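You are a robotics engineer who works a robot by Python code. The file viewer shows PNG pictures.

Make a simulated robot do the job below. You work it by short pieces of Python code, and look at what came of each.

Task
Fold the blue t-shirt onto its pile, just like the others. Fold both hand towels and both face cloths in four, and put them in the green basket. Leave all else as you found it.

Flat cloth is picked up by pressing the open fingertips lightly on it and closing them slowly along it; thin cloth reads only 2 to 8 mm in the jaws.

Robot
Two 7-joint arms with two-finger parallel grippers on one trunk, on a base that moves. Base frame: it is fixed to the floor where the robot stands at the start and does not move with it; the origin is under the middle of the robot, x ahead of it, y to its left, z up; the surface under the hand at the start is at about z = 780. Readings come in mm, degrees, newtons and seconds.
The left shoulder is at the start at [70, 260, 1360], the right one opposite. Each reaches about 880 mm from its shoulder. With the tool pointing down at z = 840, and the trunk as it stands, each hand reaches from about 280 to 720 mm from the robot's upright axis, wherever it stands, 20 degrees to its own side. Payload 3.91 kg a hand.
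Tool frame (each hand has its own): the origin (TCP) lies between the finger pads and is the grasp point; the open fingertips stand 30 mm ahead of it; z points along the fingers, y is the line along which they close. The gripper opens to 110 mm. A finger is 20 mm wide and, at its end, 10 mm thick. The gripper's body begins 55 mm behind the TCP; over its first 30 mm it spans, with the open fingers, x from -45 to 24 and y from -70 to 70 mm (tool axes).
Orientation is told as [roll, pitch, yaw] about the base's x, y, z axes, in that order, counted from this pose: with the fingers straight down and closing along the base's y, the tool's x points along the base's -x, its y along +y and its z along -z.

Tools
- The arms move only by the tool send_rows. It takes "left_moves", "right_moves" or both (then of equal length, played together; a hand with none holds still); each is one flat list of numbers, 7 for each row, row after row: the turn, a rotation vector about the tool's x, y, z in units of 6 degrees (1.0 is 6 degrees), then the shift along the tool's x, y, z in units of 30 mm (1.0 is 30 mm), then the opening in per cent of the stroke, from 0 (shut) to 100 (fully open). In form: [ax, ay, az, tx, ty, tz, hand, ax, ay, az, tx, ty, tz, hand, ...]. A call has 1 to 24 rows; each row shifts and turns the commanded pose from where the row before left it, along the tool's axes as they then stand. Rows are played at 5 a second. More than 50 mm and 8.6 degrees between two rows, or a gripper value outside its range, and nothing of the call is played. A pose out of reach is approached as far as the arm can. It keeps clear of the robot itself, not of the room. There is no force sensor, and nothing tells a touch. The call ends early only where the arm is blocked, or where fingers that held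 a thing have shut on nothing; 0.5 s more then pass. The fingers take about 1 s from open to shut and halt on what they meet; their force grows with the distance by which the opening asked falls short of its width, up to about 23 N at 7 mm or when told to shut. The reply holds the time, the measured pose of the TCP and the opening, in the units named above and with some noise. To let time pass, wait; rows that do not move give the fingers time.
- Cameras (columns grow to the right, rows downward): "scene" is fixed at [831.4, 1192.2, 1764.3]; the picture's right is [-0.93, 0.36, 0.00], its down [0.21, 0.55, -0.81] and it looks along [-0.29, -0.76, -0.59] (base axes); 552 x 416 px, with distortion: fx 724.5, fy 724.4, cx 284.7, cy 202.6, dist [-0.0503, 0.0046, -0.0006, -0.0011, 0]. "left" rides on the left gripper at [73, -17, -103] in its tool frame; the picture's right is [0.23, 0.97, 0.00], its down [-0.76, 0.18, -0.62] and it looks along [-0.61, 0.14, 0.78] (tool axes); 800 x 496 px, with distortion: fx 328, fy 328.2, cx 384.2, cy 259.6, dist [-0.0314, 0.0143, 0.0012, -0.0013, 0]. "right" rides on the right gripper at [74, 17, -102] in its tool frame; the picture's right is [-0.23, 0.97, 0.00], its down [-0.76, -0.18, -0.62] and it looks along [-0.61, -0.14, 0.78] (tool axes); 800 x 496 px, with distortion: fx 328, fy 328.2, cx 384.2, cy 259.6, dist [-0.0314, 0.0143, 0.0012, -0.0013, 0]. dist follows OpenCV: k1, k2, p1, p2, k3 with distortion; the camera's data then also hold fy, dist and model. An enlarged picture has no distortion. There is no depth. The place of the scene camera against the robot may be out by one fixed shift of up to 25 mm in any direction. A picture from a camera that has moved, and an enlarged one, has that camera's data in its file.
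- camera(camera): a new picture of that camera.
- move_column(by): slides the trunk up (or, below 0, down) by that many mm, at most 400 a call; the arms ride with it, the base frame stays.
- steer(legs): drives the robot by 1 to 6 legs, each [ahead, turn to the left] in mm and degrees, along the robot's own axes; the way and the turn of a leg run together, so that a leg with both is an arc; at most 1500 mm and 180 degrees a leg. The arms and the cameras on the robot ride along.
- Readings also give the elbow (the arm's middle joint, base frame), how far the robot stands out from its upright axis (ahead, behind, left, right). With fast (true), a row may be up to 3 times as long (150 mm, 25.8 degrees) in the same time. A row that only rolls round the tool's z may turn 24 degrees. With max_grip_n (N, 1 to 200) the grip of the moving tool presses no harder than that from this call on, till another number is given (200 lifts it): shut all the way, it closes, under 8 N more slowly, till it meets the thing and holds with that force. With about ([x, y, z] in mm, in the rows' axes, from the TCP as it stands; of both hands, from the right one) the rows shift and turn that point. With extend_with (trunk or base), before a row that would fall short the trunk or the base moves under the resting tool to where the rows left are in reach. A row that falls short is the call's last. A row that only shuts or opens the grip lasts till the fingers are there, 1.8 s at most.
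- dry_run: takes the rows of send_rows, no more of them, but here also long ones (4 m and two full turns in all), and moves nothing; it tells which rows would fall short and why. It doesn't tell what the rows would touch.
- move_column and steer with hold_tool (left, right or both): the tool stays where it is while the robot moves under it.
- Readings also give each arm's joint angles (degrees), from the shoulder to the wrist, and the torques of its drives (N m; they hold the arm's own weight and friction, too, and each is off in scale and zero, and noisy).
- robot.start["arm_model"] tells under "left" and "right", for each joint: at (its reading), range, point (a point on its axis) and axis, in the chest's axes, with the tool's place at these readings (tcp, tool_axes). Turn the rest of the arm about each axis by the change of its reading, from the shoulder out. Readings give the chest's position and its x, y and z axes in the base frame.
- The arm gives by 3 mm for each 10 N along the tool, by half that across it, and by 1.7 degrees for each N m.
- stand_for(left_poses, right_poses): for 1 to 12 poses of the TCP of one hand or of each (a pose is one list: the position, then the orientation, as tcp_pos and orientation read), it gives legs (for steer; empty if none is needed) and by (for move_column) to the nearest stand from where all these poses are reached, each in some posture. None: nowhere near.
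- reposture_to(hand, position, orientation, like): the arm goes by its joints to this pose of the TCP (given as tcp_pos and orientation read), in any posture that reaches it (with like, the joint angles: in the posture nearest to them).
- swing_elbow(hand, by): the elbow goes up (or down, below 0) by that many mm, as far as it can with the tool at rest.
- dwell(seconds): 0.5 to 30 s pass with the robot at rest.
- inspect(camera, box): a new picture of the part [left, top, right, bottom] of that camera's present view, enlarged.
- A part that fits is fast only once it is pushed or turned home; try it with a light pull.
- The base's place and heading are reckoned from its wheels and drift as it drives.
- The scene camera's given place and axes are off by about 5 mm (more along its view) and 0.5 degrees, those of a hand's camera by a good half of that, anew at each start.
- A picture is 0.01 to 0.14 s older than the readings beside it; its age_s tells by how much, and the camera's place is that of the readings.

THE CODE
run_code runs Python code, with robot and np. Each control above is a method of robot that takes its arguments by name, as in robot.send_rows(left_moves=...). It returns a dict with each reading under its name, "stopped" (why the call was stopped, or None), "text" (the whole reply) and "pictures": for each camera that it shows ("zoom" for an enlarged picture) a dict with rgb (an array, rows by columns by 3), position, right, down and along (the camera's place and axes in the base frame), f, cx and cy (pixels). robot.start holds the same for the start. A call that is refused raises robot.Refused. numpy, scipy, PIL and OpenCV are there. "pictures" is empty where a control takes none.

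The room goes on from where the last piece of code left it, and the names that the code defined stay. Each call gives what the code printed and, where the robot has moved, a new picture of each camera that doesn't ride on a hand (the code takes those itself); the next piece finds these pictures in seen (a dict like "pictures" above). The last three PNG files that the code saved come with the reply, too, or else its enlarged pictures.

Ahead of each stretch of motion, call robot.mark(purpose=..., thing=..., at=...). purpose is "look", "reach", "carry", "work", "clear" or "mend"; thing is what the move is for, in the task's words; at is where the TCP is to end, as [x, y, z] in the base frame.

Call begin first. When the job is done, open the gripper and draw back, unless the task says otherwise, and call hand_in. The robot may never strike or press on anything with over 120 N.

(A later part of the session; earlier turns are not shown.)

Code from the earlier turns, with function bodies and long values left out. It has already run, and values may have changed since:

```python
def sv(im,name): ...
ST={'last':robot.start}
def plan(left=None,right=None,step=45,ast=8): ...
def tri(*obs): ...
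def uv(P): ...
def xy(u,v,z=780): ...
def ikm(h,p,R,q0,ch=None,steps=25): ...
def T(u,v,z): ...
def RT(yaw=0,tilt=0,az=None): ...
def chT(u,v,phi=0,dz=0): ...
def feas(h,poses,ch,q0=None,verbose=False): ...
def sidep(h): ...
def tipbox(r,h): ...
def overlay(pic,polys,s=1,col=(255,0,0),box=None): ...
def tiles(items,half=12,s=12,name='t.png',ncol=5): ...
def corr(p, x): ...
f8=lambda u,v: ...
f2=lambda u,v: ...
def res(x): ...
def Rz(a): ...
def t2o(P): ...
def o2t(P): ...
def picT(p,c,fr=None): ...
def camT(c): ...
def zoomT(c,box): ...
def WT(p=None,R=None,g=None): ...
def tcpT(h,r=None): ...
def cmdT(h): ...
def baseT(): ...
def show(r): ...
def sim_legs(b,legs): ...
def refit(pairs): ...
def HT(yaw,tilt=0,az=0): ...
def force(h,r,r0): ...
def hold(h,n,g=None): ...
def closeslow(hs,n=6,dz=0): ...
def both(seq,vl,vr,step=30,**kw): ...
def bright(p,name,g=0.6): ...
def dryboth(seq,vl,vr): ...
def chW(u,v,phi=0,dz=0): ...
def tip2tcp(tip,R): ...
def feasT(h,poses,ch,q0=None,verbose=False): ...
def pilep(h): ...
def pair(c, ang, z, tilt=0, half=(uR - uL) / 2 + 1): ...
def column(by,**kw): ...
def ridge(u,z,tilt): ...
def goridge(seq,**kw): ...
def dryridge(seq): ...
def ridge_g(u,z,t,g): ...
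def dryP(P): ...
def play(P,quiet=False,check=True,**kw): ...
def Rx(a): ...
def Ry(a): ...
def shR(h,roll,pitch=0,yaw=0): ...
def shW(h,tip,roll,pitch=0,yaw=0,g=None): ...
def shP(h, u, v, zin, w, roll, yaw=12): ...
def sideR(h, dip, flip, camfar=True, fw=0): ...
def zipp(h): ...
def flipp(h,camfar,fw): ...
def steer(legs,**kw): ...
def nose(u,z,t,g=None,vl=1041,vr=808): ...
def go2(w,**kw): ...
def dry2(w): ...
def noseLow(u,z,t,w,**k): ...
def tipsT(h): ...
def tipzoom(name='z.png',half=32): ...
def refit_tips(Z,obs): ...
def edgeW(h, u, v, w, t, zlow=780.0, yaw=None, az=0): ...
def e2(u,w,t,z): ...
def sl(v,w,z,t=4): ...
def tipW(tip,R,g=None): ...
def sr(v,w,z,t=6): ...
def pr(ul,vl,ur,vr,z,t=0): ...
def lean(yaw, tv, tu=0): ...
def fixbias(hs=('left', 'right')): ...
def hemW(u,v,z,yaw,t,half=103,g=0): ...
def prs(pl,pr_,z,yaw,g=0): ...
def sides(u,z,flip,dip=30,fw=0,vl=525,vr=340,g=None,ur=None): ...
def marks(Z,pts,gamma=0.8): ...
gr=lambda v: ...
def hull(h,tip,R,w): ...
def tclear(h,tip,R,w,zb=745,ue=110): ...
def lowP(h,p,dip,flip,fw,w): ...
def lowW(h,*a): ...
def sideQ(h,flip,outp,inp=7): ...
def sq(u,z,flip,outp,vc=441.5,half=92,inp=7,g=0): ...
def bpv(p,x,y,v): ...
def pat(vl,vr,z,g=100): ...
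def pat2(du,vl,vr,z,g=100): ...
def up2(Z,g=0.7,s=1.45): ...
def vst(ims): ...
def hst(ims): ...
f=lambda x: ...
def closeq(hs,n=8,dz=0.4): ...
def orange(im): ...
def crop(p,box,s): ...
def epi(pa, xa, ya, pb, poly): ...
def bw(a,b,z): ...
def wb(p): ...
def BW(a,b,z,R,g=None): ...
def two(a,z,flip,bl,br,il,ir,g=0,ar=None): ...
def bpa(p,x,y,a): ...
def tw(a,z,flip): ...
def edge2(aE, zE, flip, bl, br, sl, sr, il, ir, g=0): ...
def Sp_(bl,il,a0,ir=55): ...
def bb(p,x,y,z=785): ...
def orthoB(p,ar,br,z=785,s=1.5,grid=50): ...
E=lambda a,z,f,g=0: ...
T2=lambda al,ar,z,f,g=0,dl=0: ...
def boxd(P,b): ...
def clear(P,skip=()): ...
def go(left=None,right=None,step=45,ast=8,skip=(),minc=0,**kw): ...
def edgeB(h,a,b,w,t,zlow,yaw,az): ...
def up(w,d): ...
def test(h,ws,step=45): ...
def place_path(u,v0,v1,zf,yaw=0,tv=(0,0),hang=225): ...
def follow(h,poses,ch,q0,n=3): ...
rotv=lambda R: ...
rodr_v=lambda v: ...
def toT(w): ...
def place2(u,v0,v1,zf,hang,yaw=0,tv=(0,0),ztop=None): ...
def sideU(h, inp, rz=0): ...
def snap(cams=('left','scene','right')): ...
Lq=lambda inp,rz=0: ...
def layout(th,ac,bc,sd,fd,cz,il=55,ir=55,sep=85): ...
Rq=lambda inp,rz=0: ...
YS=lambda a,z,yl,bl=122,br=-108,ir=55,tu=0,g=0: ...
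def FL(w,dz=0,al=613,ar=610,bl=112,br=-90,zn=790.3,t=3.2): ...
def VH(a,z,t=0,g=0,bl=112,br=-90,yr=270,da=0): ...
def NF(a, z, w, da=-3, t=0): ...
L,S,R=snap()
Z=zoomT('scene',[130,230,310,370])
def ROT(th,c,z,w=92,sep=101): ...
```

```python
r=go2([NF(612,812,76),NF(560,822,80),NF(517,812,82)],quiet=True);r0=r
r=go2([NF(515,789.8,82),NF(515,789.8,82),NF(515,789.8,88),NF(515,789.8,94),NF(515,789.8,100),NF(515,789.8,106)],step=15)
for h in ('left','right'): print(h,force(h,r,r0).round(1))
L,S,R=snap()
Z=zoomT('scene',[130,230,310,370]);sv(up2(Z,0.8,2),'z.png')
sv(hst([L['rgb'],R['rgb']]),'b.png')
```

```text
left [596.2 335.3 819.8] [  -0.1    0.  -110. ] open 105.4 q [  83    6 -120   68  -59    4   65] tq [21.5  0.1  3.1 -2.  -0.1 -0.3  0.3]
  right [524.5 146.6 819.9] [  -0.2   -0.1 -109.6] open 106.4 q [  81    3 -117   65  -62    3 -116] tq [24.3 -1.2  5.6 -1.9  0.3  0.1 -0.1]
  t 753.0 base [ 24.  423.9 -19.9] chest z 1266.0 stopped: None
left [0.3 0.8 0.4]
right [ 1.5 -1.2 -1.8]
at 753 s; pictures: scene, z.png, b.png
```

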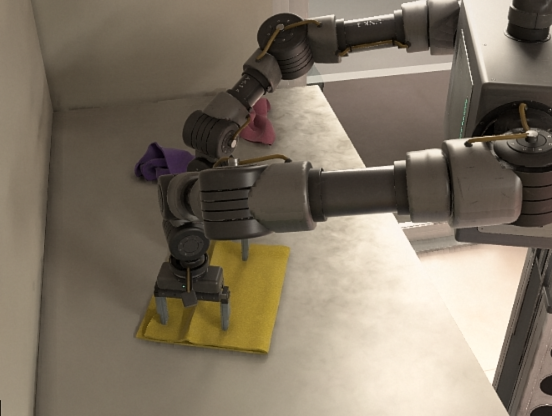

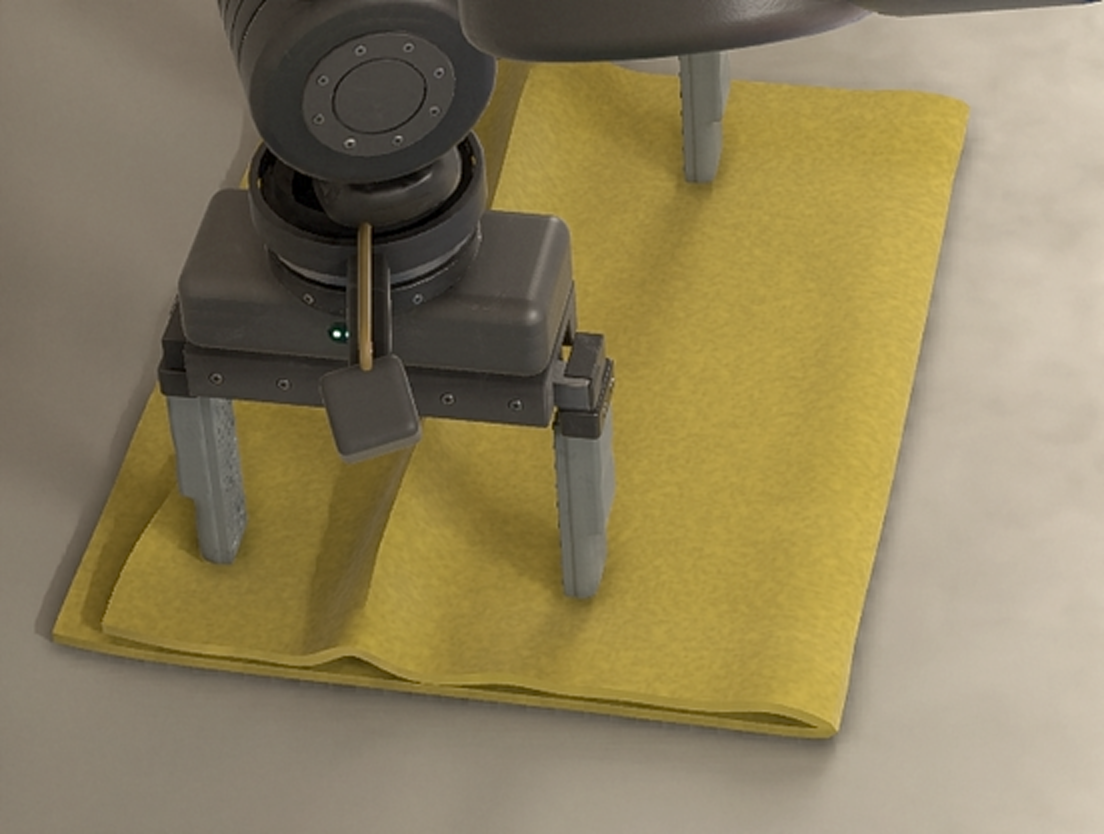

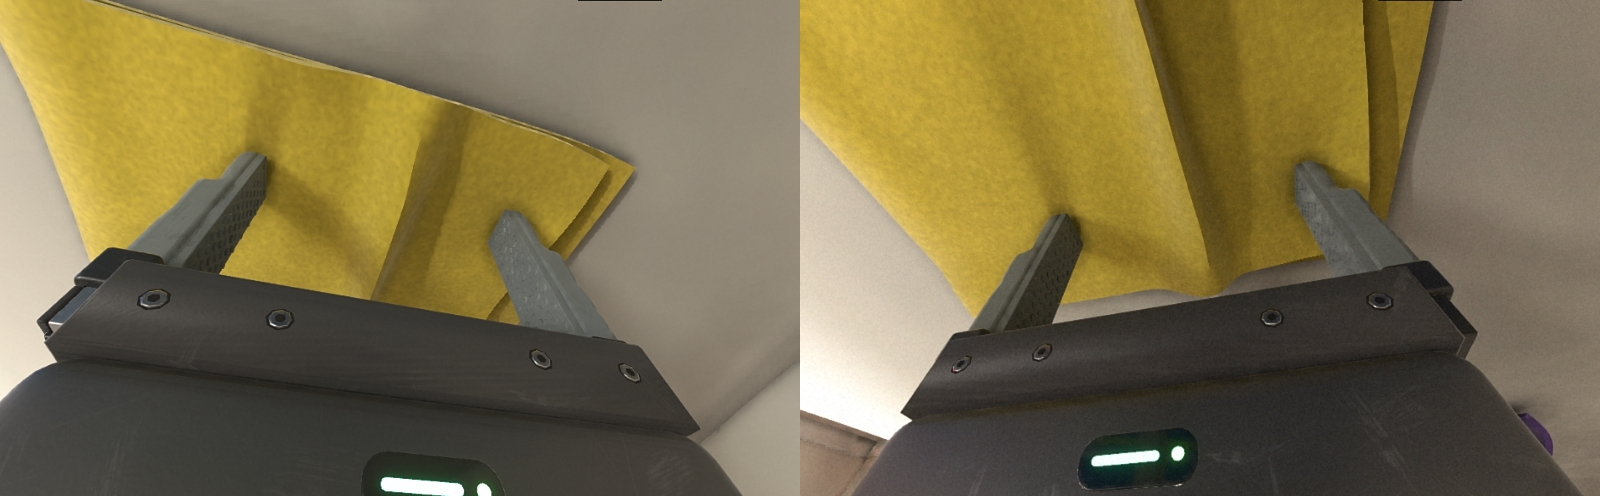

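```python
print('top',bb(L,608,169,791),bb(L,485,318,791),bb(R,562,0,791),'bot',bb(L,635,167,784.5),bb(R,633,0,784.5),bb(R,590,215,784.5),'fold',bb(Z,838/2,728/2,786))
c0=np.array([566.5,11.]);cend=np.array([490,-2.])
def ROT(th,c,z,w=106):
    d=Rz(th)@np.array([1.5,101,0.])
    return BW(c[0]+d[0],c[1]+d[1],z,HT(-90+th),w/1.1),BW(c[0]-d[0],c[1]-d[1],z,HT(270+th),w/1.1)
seq=[ROT(0,c0,789.2)]+[ROT(-90*k/14,c0+(cend-c0)*k/14,789.2) for k in range(1,15)]
print(dryP(plan([a for a,b in seq],[b for a,b in seq])))
robot.mark(purpose='work',thing='yellow hand towel',at=seq[-1][0][0].tolist())
r=go2(seq[:6])
for h in ('left','right'): print(h,force(h,r,r0).round(1))
L,S,R=snap()
Z=zoomT('scene',[120,220,330,385]);sv(up2(Z,0.8,2),'z.png')
sv(hst([L['rgb'],R['rgb']]),'b.png')
```

```text
top [655. 149. 791.] [643.  50. 791.] [643. -28. 791.] bot [672. 151. 784.] [669. -33. 784.] [ 668. -120.  784.] fold [422. 162. 786.]
(True, 'every row is in reach')
  left [614.2 306.3 819.5] [  -0.2   -0.1 -142. ] open 105.4 q [  84   -1 -128   58  -54   14   33] tq [21.6  0.2  2.4 -2.8 -0.1 -0.3  0.2]
  right [452.4 184.9 819.6] [  -0.1   -0.1 -142.1] open 106.4 q [  77    9 -108   85  -70  -11  -71] tq [22.2 -1.7  7.2 -0.1  0.2  0.2  0. ]
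  t 754.9 base [ 24.  423.9 -19.9] chest z 1266.0 stopped: None
left [ 2.   0.2 -1.2]
right [-1.5  2.1 -0.9]
at 755 s; pictures: scene, z.png, b.png
```

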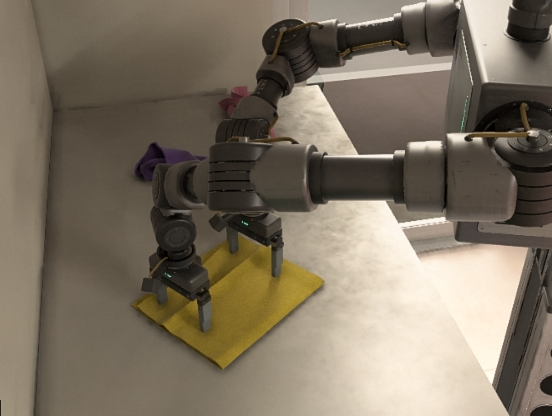

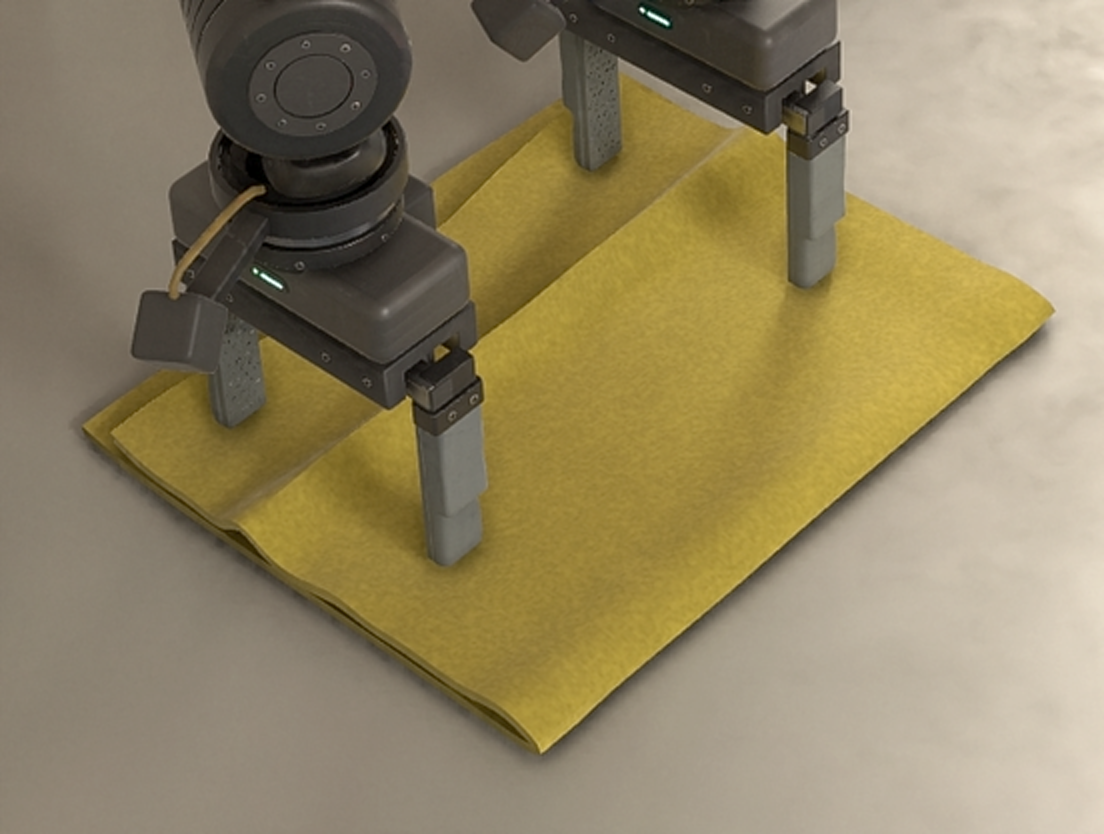

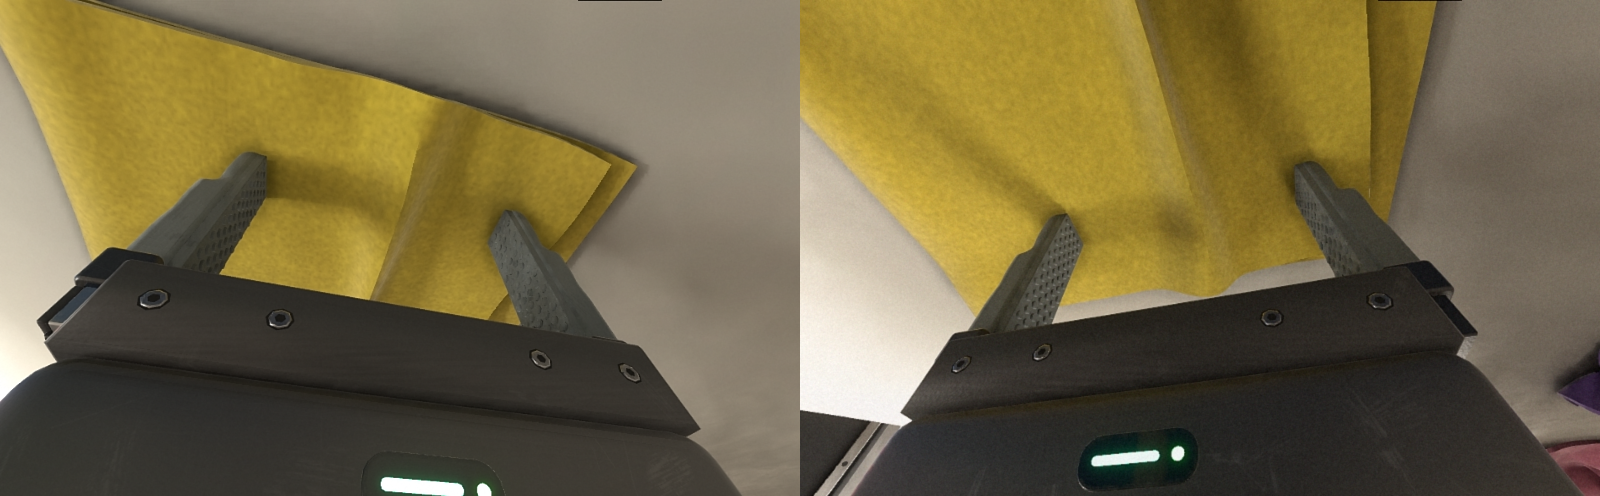

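```python
r=go2(seq[6:])
for h in ('left','right'): print(h,force(h,r,r0).round(1))
L,S,R=snap()
Z=zoomT('scene',[140,220,350,385]);sv(up2(Z,0.8,2),'z.png')
sv(hst([L['rgb'],R['rgb']]),'b.png')
sv(hst([orthoB(L,(310,680),(-150,220),790,2),orthoB(R,(310,680),(-150,220),790,2)]),'a.png')
```

```text
left [578.8 218.5 819.4] [ -0.1  -0.1 160.4] open 105.7 q [  80  -16 -129   38  -58   21  -26] tq [21.4 -1.3  1.6 -3.8 -0.1 -0.4  0.2]
  right [388.9 290.8 819.6] [  0.   0. 160.] open 106.4 q [  77   -3 -113   96  -69  -15    9] tq [19.5 -2.1  7.3  0.8  0.1  0.3  0.1]
  t 757.1 base [ 24.  423.9 -19.9] chest z 1266.7 stopped: None
left [ 2.6 -2.5 -2.8]
right [-4.5  3.7 -3.4]
at 757 s; pictures: scene, z.png, b.png, a.png
```

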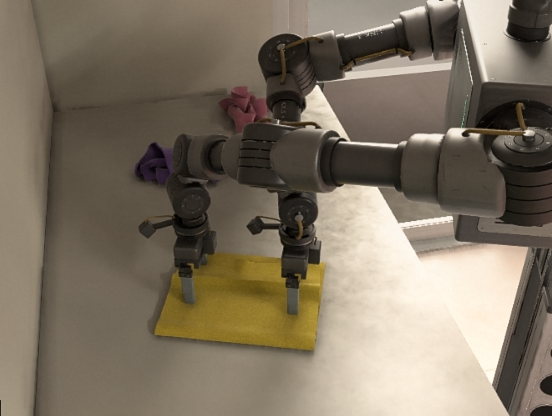

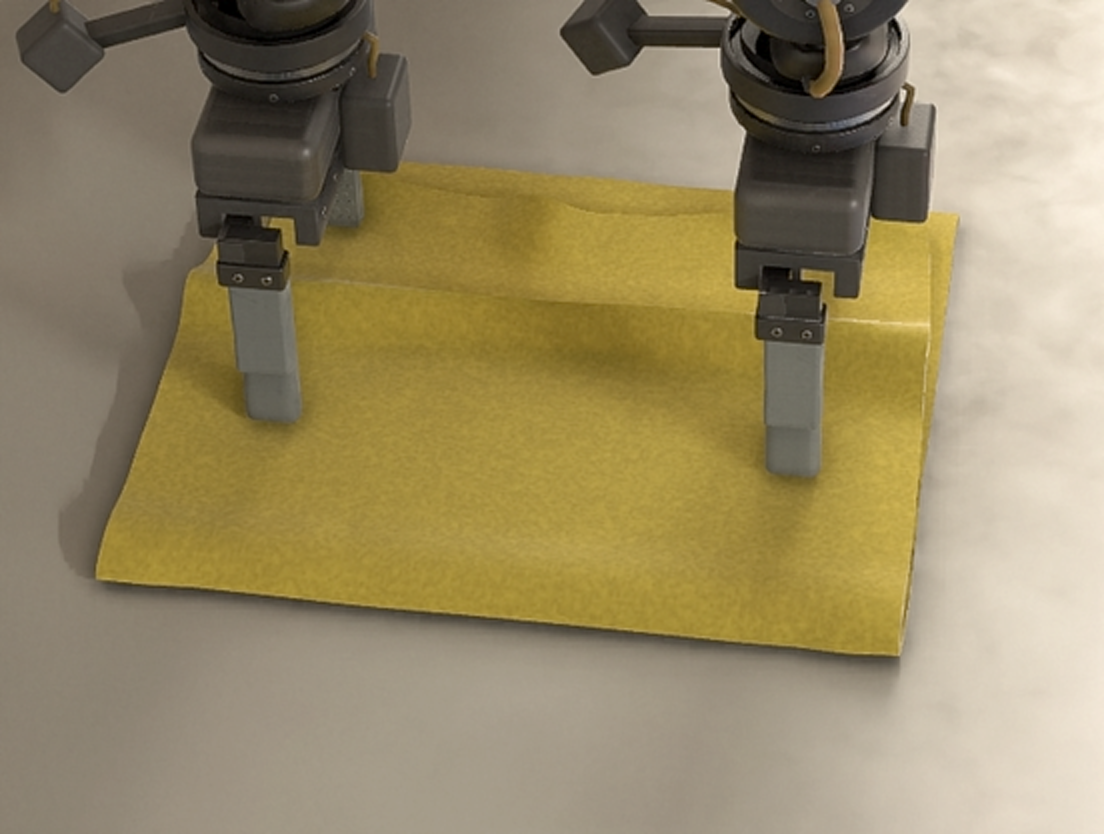

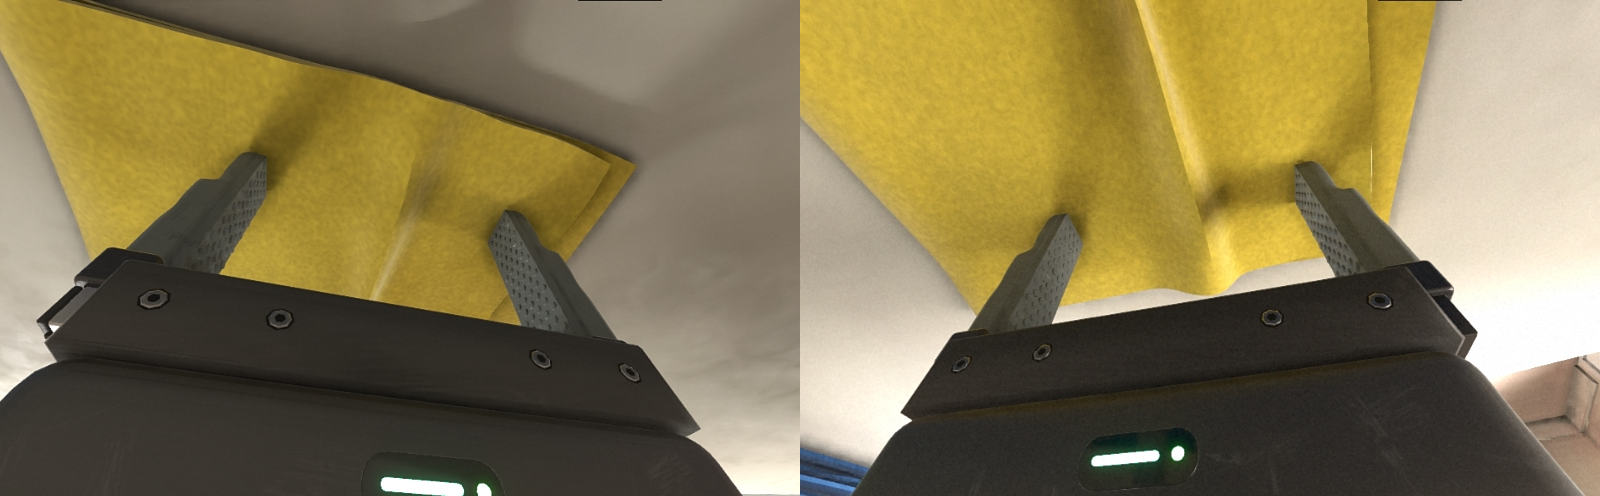

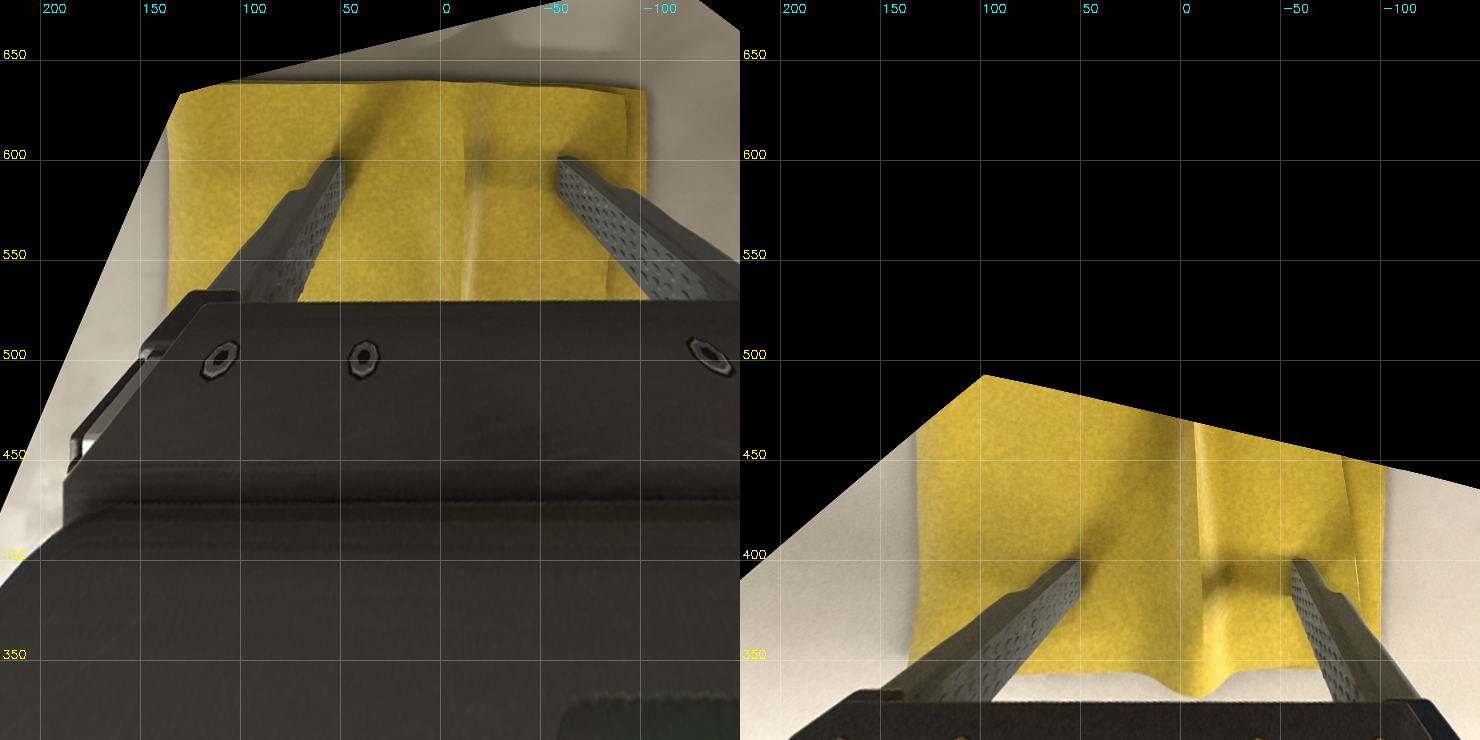

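```python
def SP(b0,w,z): return BW(591,b0-w/2,z,HT(-180),w/1.1),BW(386,b0-w/2,z,HT(180),w/1.1)
r=go2([SP(50,106,798),SP(40,88,799),SP(36,76,796),SP(36,76,788.6),SP(36,76,788.6),SP(36,83,788.6),SP(36,90,788.6),SP(36,96,788.6),SP(36,102,788.6),SP(36,102,788.6)])
for h in ('left','right'): print(h,force(h,r,r0).round(1))
L,S,R=snap()
Z=zoomT('scene',[140,220,350,385]);sv(up2(Z,0.8,2),'z.png')
sv(hst([orthoB(L,(310,680),(-150,220),790,2),orthoB(R,(310,680),(-150,220),790,2)]),'a.png')
```

```text
left [574.9 208.1 818.9] [  0.1  -0.1 160.2] open 102.0 q [  79  -19 -130   34  -58   23  -26] tq [20.6 -2.6  1.1 -3.8 -0.1 -0.2  0.2]
  right [381.4 278.3 818.9] [  0.    0.  160.1] open 102.3 q [  77   -1 -113   98  -69  -16    9] tq [19.1 -0.9  7.   0.8 -0.   0.2  0.1]
  t 759.6 base [ 24.  423.9 -19.9] chest z 1266.7 stopped: None
left [ 1.8 -3.6 -4. ]
right [-5.   2.4 -4.2]
at 760 s; pictures: scene, z.png, a.png
```

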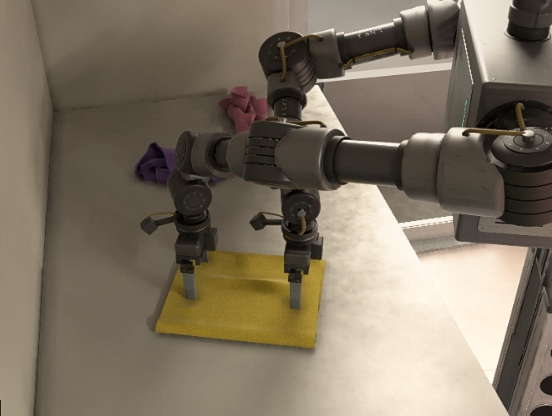

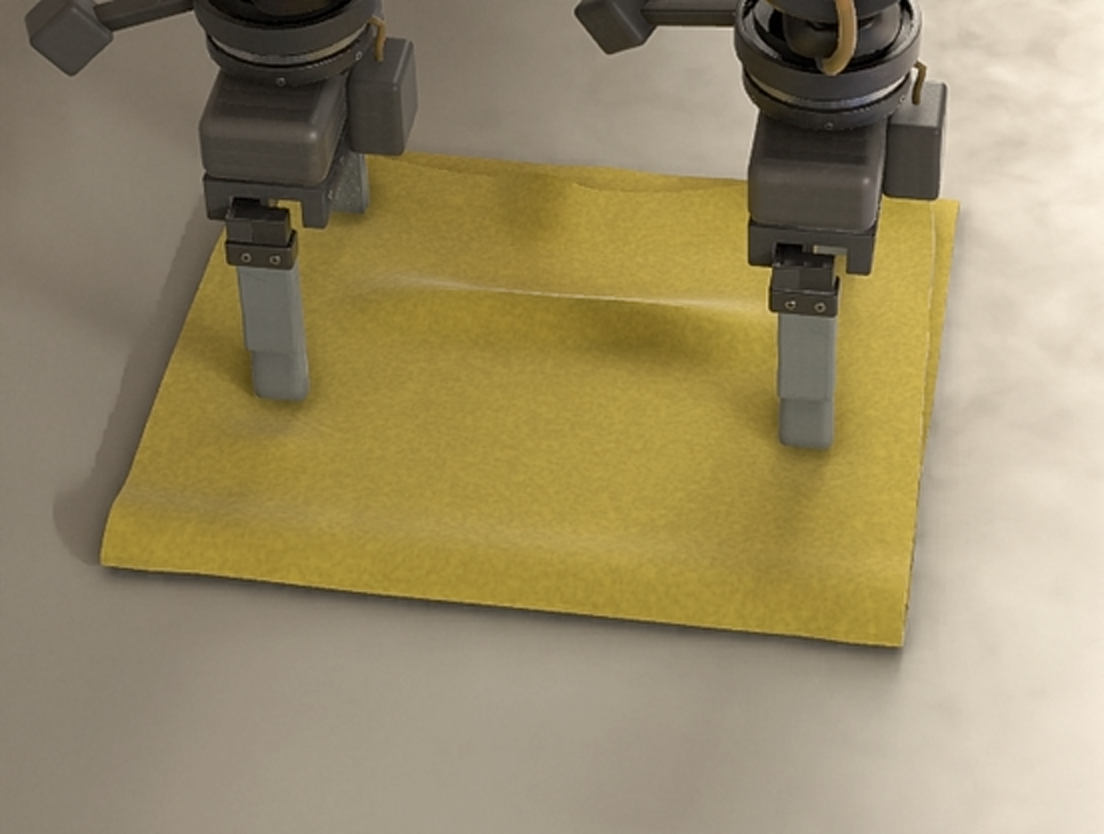

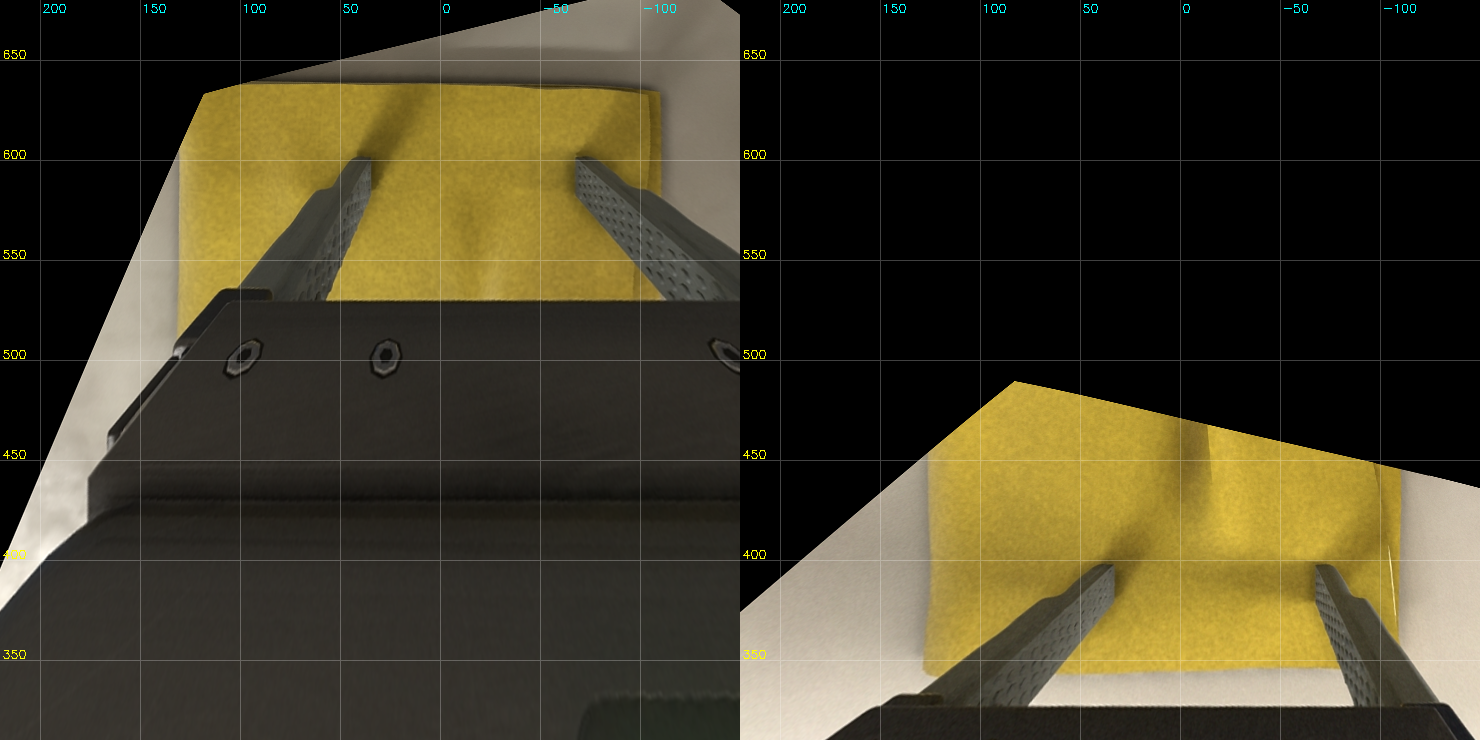

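```python
def E2(dz,al=335,ar=332,w=60): return up(edgeB('left',al,88,w,6,779.5,-90,0),dz),up(edgeB('right',ar,-68,w,6,779.5,90,0),dz)
seq=[SP(36,100,815),(BW(500,70,840,HT(-135),75),BW(370,-55,835,HT(135),75)),E2(38)]
robot.mark(purpose='reach',thing='yellow hand towel',at=E2(0)[0][0].tolist())
r=go2(seq,ast=8.4)
L,S,R=snap()
sv(hst([orthoB(L,(310,680),(-150,220),788,2),orthoB(R,(310,680),(-150,220),788,2)]),'a.png')
Z=zoomT('scene',[140,220,350,385]);sv(up2(Z,0.8,2),'z.png')
```

```text
left [394.5 382.  851.8] [   6.     0.  -109.7] open 59.8 q [  83    7 -118  120  -71  -26  112] tq [16.7  0.   3.5  0.5 -0.2 -0.2  0.2]
  right [338.5 237.6 851.5] [-5.7  0.  70.1] open 60.2 q [  84    3 -118  118  -70  -24  114] tq [18.2 -0.9  6.2  1.1  0.1  0.3 -0. ]
  t 762.8 base [ 24.  423.9 -19.9] chest z 1265.9 stopped: None
at 763 s; pictures: scene, a.png, z.png
```

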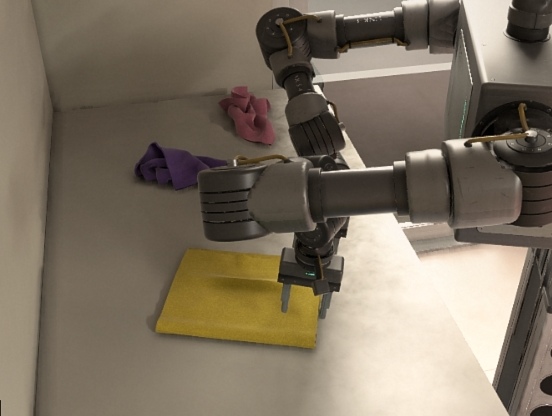

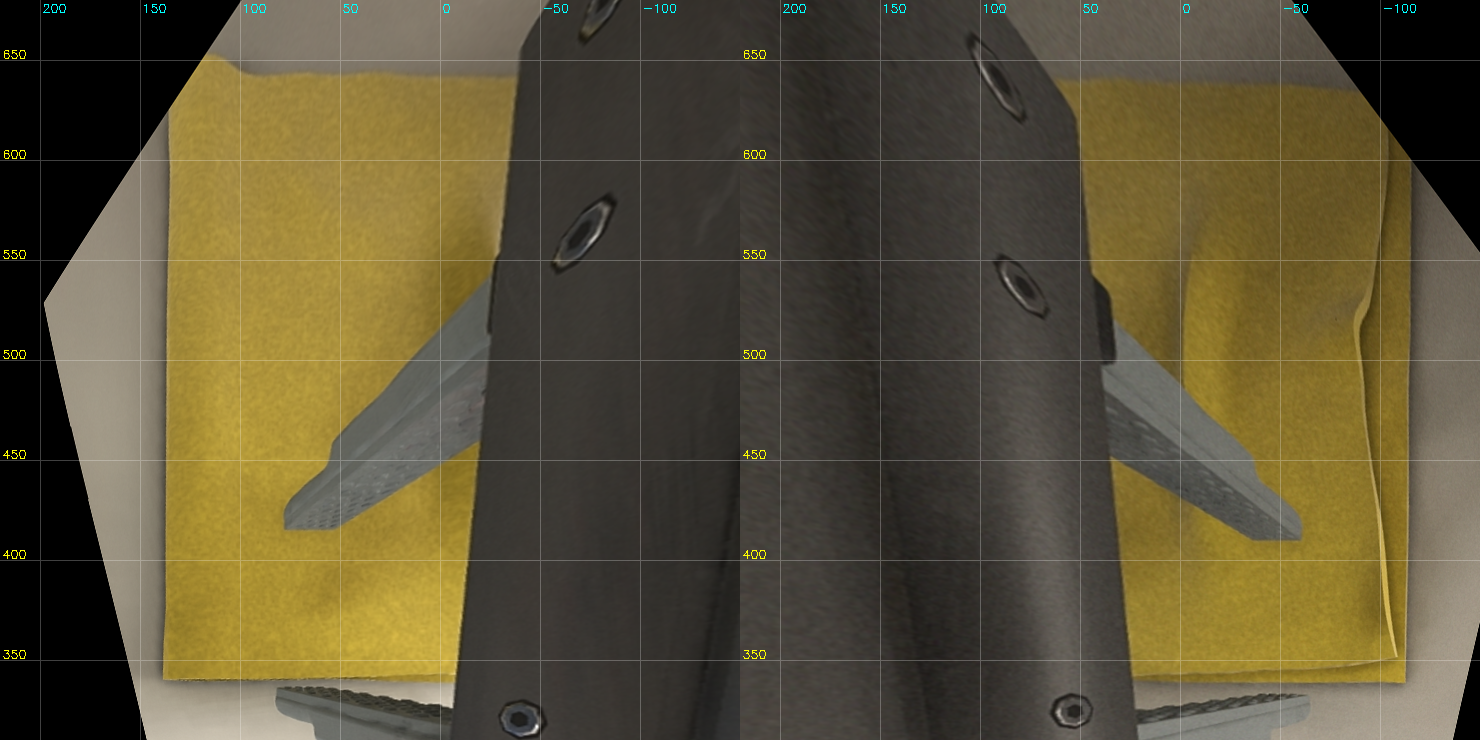

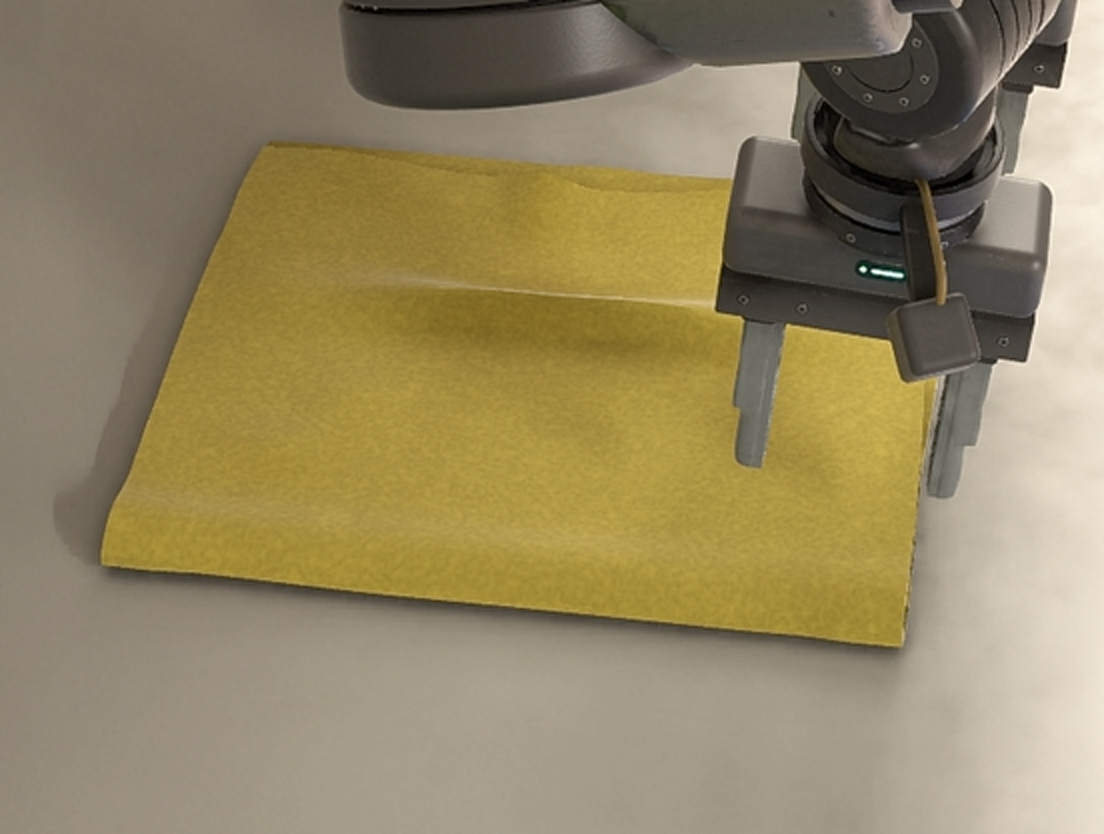

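```python
def E2(dz,al=334,ar=334,w=62): return up(edgeB('left',al,90,w,6,779.5,-90,0),dz),up(edgeB('right',ar,-68,w,6,779.5,90,0),dz)
r0=ST['last']
r=go2([E2(10),E2(0),E2(0)],step=20,quiet=True)
for h in ('left','right'): print(h,force(h,r,r0).round(1))
r=closeq(('left','right'),8,0.4)
L,S,R=snap()
Z=zoomT('scene',[140,220,350,385]);sv(up2(Z,0.8,2),'z.png')
sv(hst([L['rgb'],R['rgb']]),'b.png')
```

```text
left [-0.7 -0.1 -2.5]
right [ 0.4  1.6 -0. ]
  left [394.7 383.4 817.4] [   6.    -0.2 -109.9] open 8.5 q [  78    8 -119  115  -68  -29  106] tq [13.8  0.   1.3  0.2 -0.3  0.2  0.3]
  right [340.1 237.1 816. ] [-5.9 -0.2 70.2] open 12.9 q [  79    3 -120  112  -67  -27  108] tq [17.8  0.   4.8  0.4 -0.3  0.1 -0. ]
  t 772.5 base [ 24.  423.9 -19.9] chest z 1265.9 stopped: None
  err left [-0.2 -1.9  3.4]
at 773 s; pictures: scene, z.png, b.png
```

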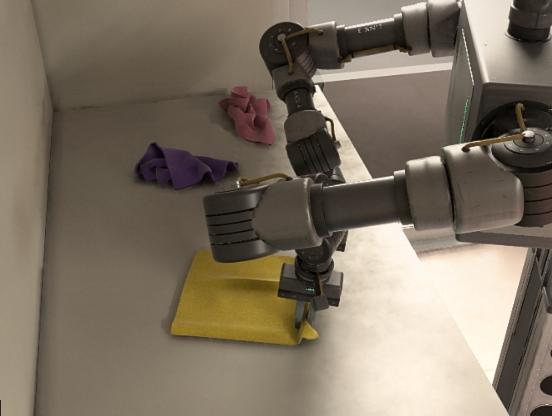

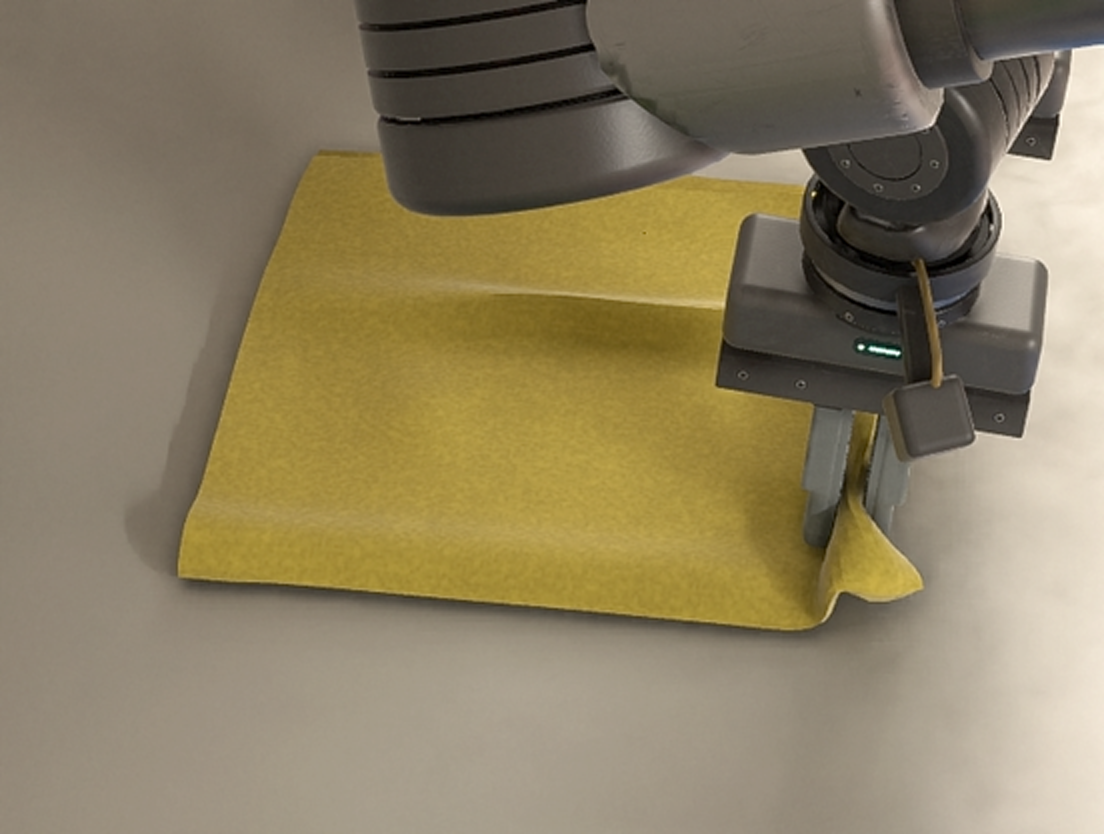

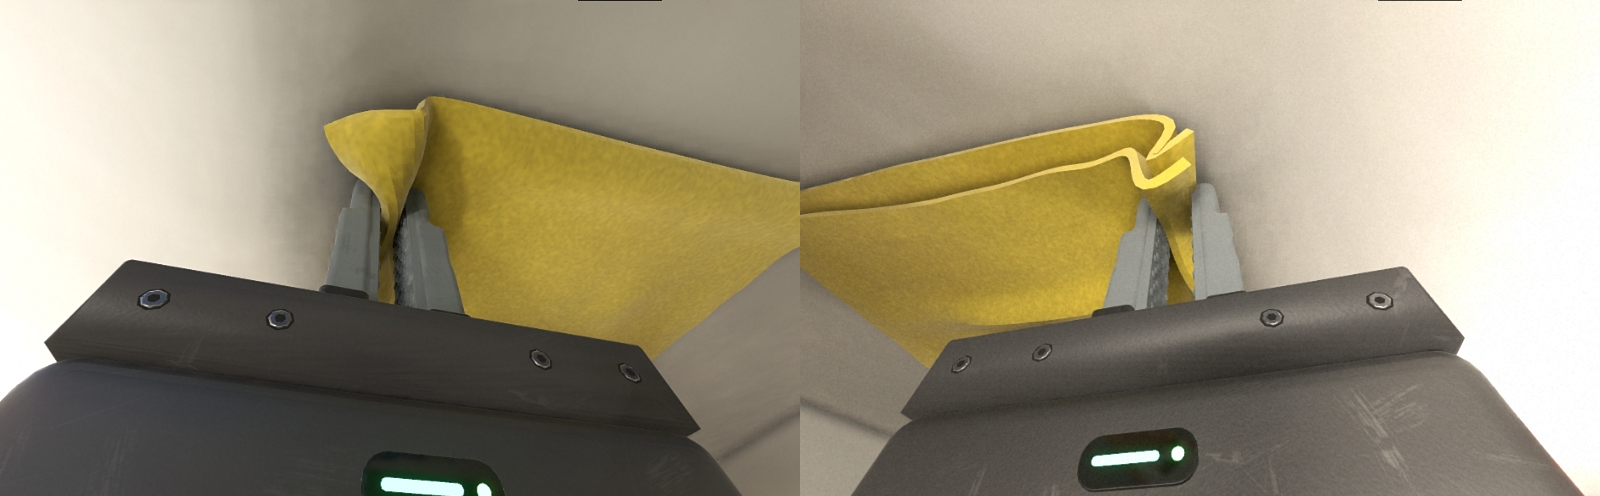

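```python
def V2(a,z,t=0,g=0,da=0): return BW(a,90,z,HT(-90,t,180),g),BW(a+da,-68,z,HT(90,t,180),g)
robot.mark(purpose='work',thing='yellow hand towel',at=V2(556,803)[0][0].tolist())
r=go2([V2(370,805,-5),V2(392,842,-2),V2(430,870,2),V2(476,880,6),V2(520,866,10)],step=30)
L,S,R=snap()
Z=zoomT('scene',[140,220,350,385]);sv(up2(Z,0.8,2),'z.png')
sv(hst([L['rgb'],R['rgb']]),'b.png')
sv(hst([orthoB(L,(400,680),(-150,220),789,2),orthoB(R,(400,680),(-150,220),789,2)]),'a.png')
```

```text
left [548.1 328.1 894.6] [  -9.7   -0.3 -110.1] open 8.5 q [  90    6 -114   77  -69   14   71] tq [22.   2.   3.4 -2.  -0.6 -0.2  0.2]
  right [495.  180.6 894.5] [10.2  0.1 70.4] open 9.2 q [  90    2 -116   73  -68   17   72] tq [23.6  0.4  6.  -2.  -0.3  0.2  0. ]
  t 774.8 base [ 24.  423.9 -19.9] chest z 1264.9 stopped: None
at 777 s; pictures: scene, z.png, b.png, a.png
```

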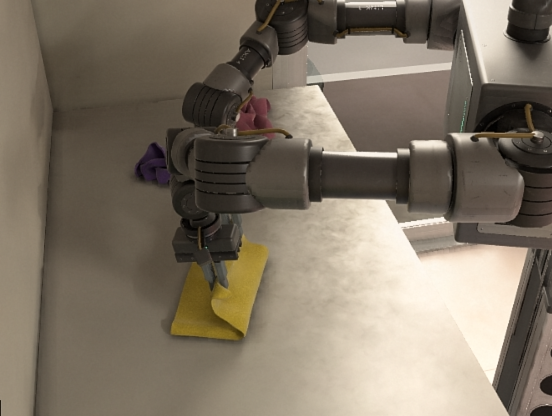

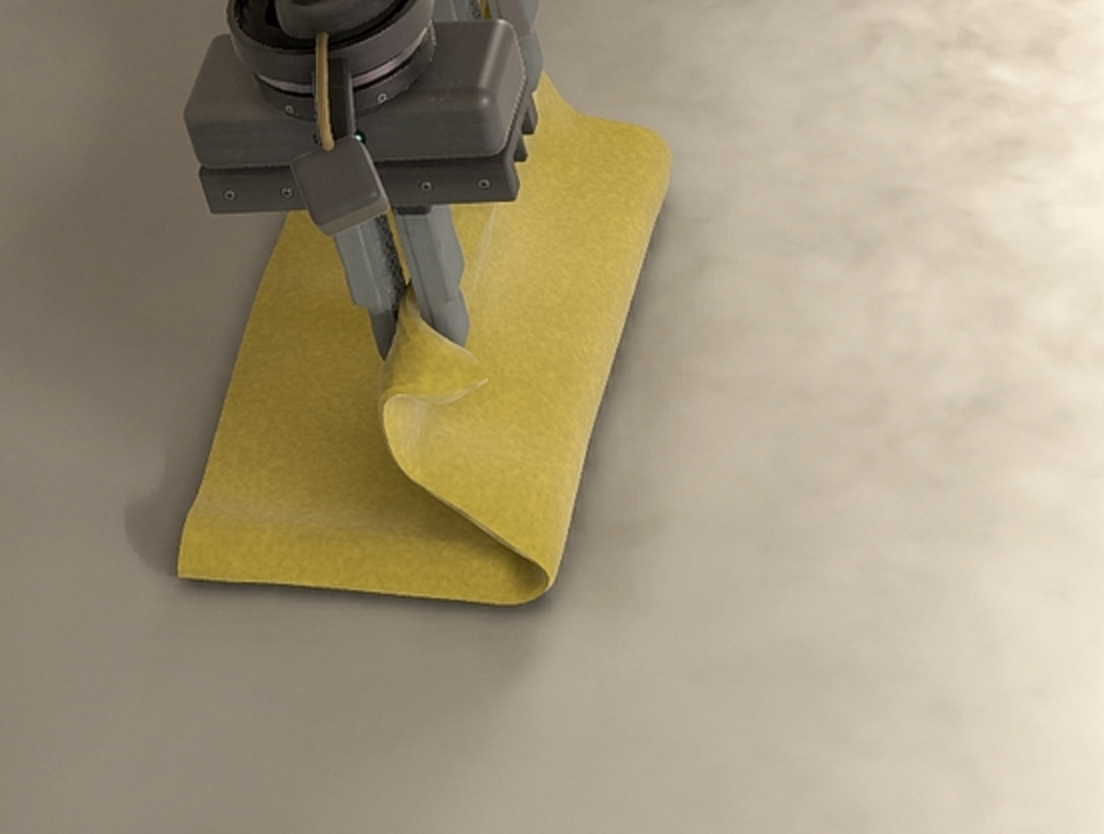

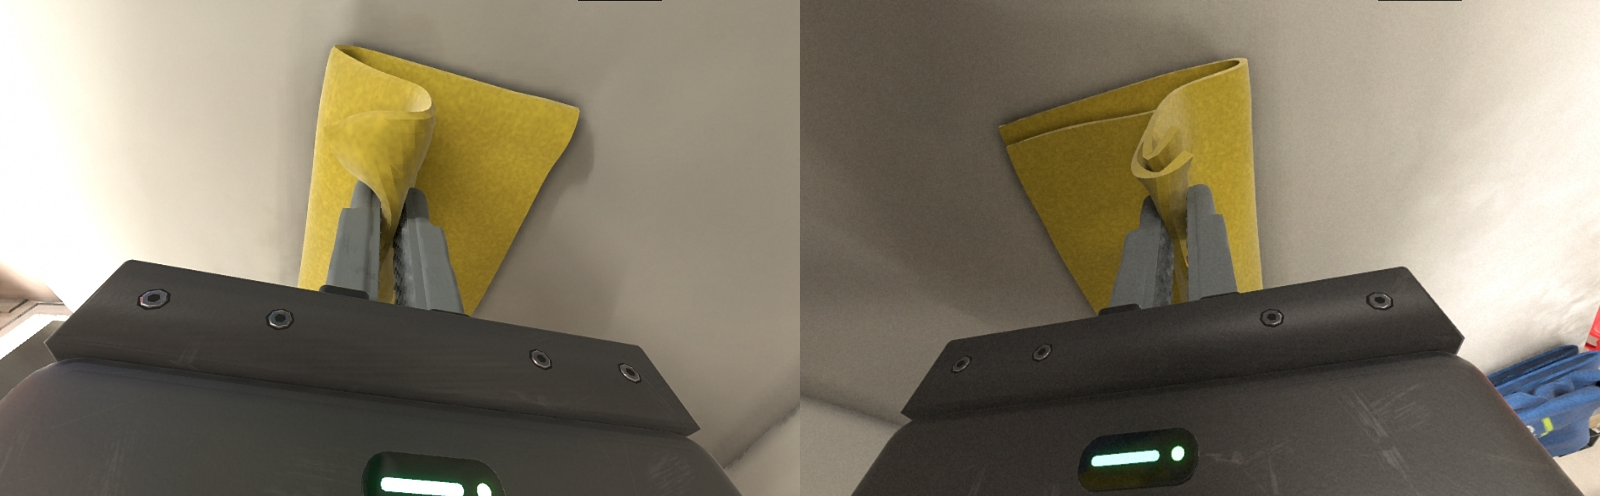

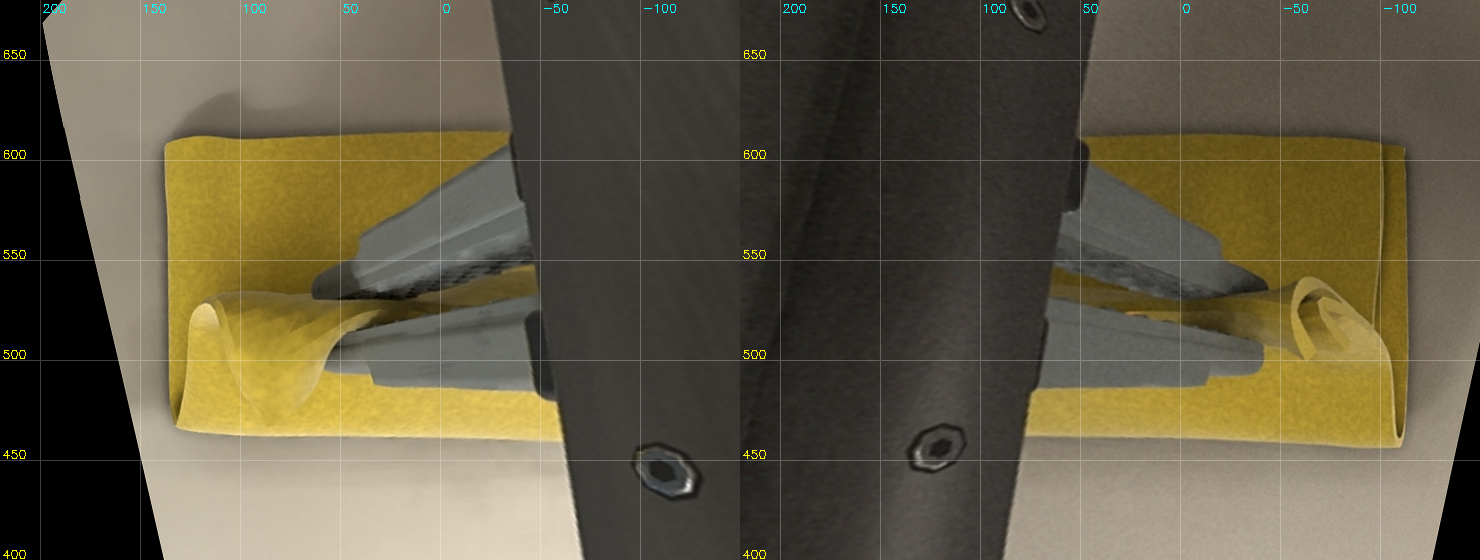

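```python
def N2(a,z,w,t=0,da=0):  # near finger's inner tip edge at (a,z); fingers lean back by t
    c=np.cos(np.radians(t));s=np.sin(np.radians(t))
    return BW(a+w/2*c,90,z-w/2*s,HT(-90,t,180),w/1.1),BW(a+da+w/2*c,-68,z-w/2*s,HT(90,t,180),w/1.1)
seq=[V2(545,838,15),V2(554,815,18),V2(554,805,18),N2(549,807,22,14),N2(549,807,42,6),N2(549,807,62,2),N2(549,807,76,0)]
r=go2(seq,step=25)
L,S,R=snap()
Z=zoomT('scene',[140,220,350,385]);sv(up2(Z,0.8,2),'z.png')
sv(hst([L['rgb'],R['rgb']]),'b.png')
```

```text
left [607.2 307.3 836.7] [   0.1   -0.1 -109.9] open 75.8 q [  87    0 -128   64  -54   13   68] tq [22.3  0.4  2.5 -3.3 -0.1 -0.1  0.2]
  right [552.9 160.1 835.8] [ 0.2  0.1 70.3] open 75.8 q [  83   -2 -119   57  -62    9   63] tq [25.1 -1.2  5.4 -2.3  0.2  0.2 -0.1]
  t 779.5 base [ 24.  423.9 -19.9] chest z 1266.4 stopped: None
at 780 s; pictures: scene, z.png, b.png
```

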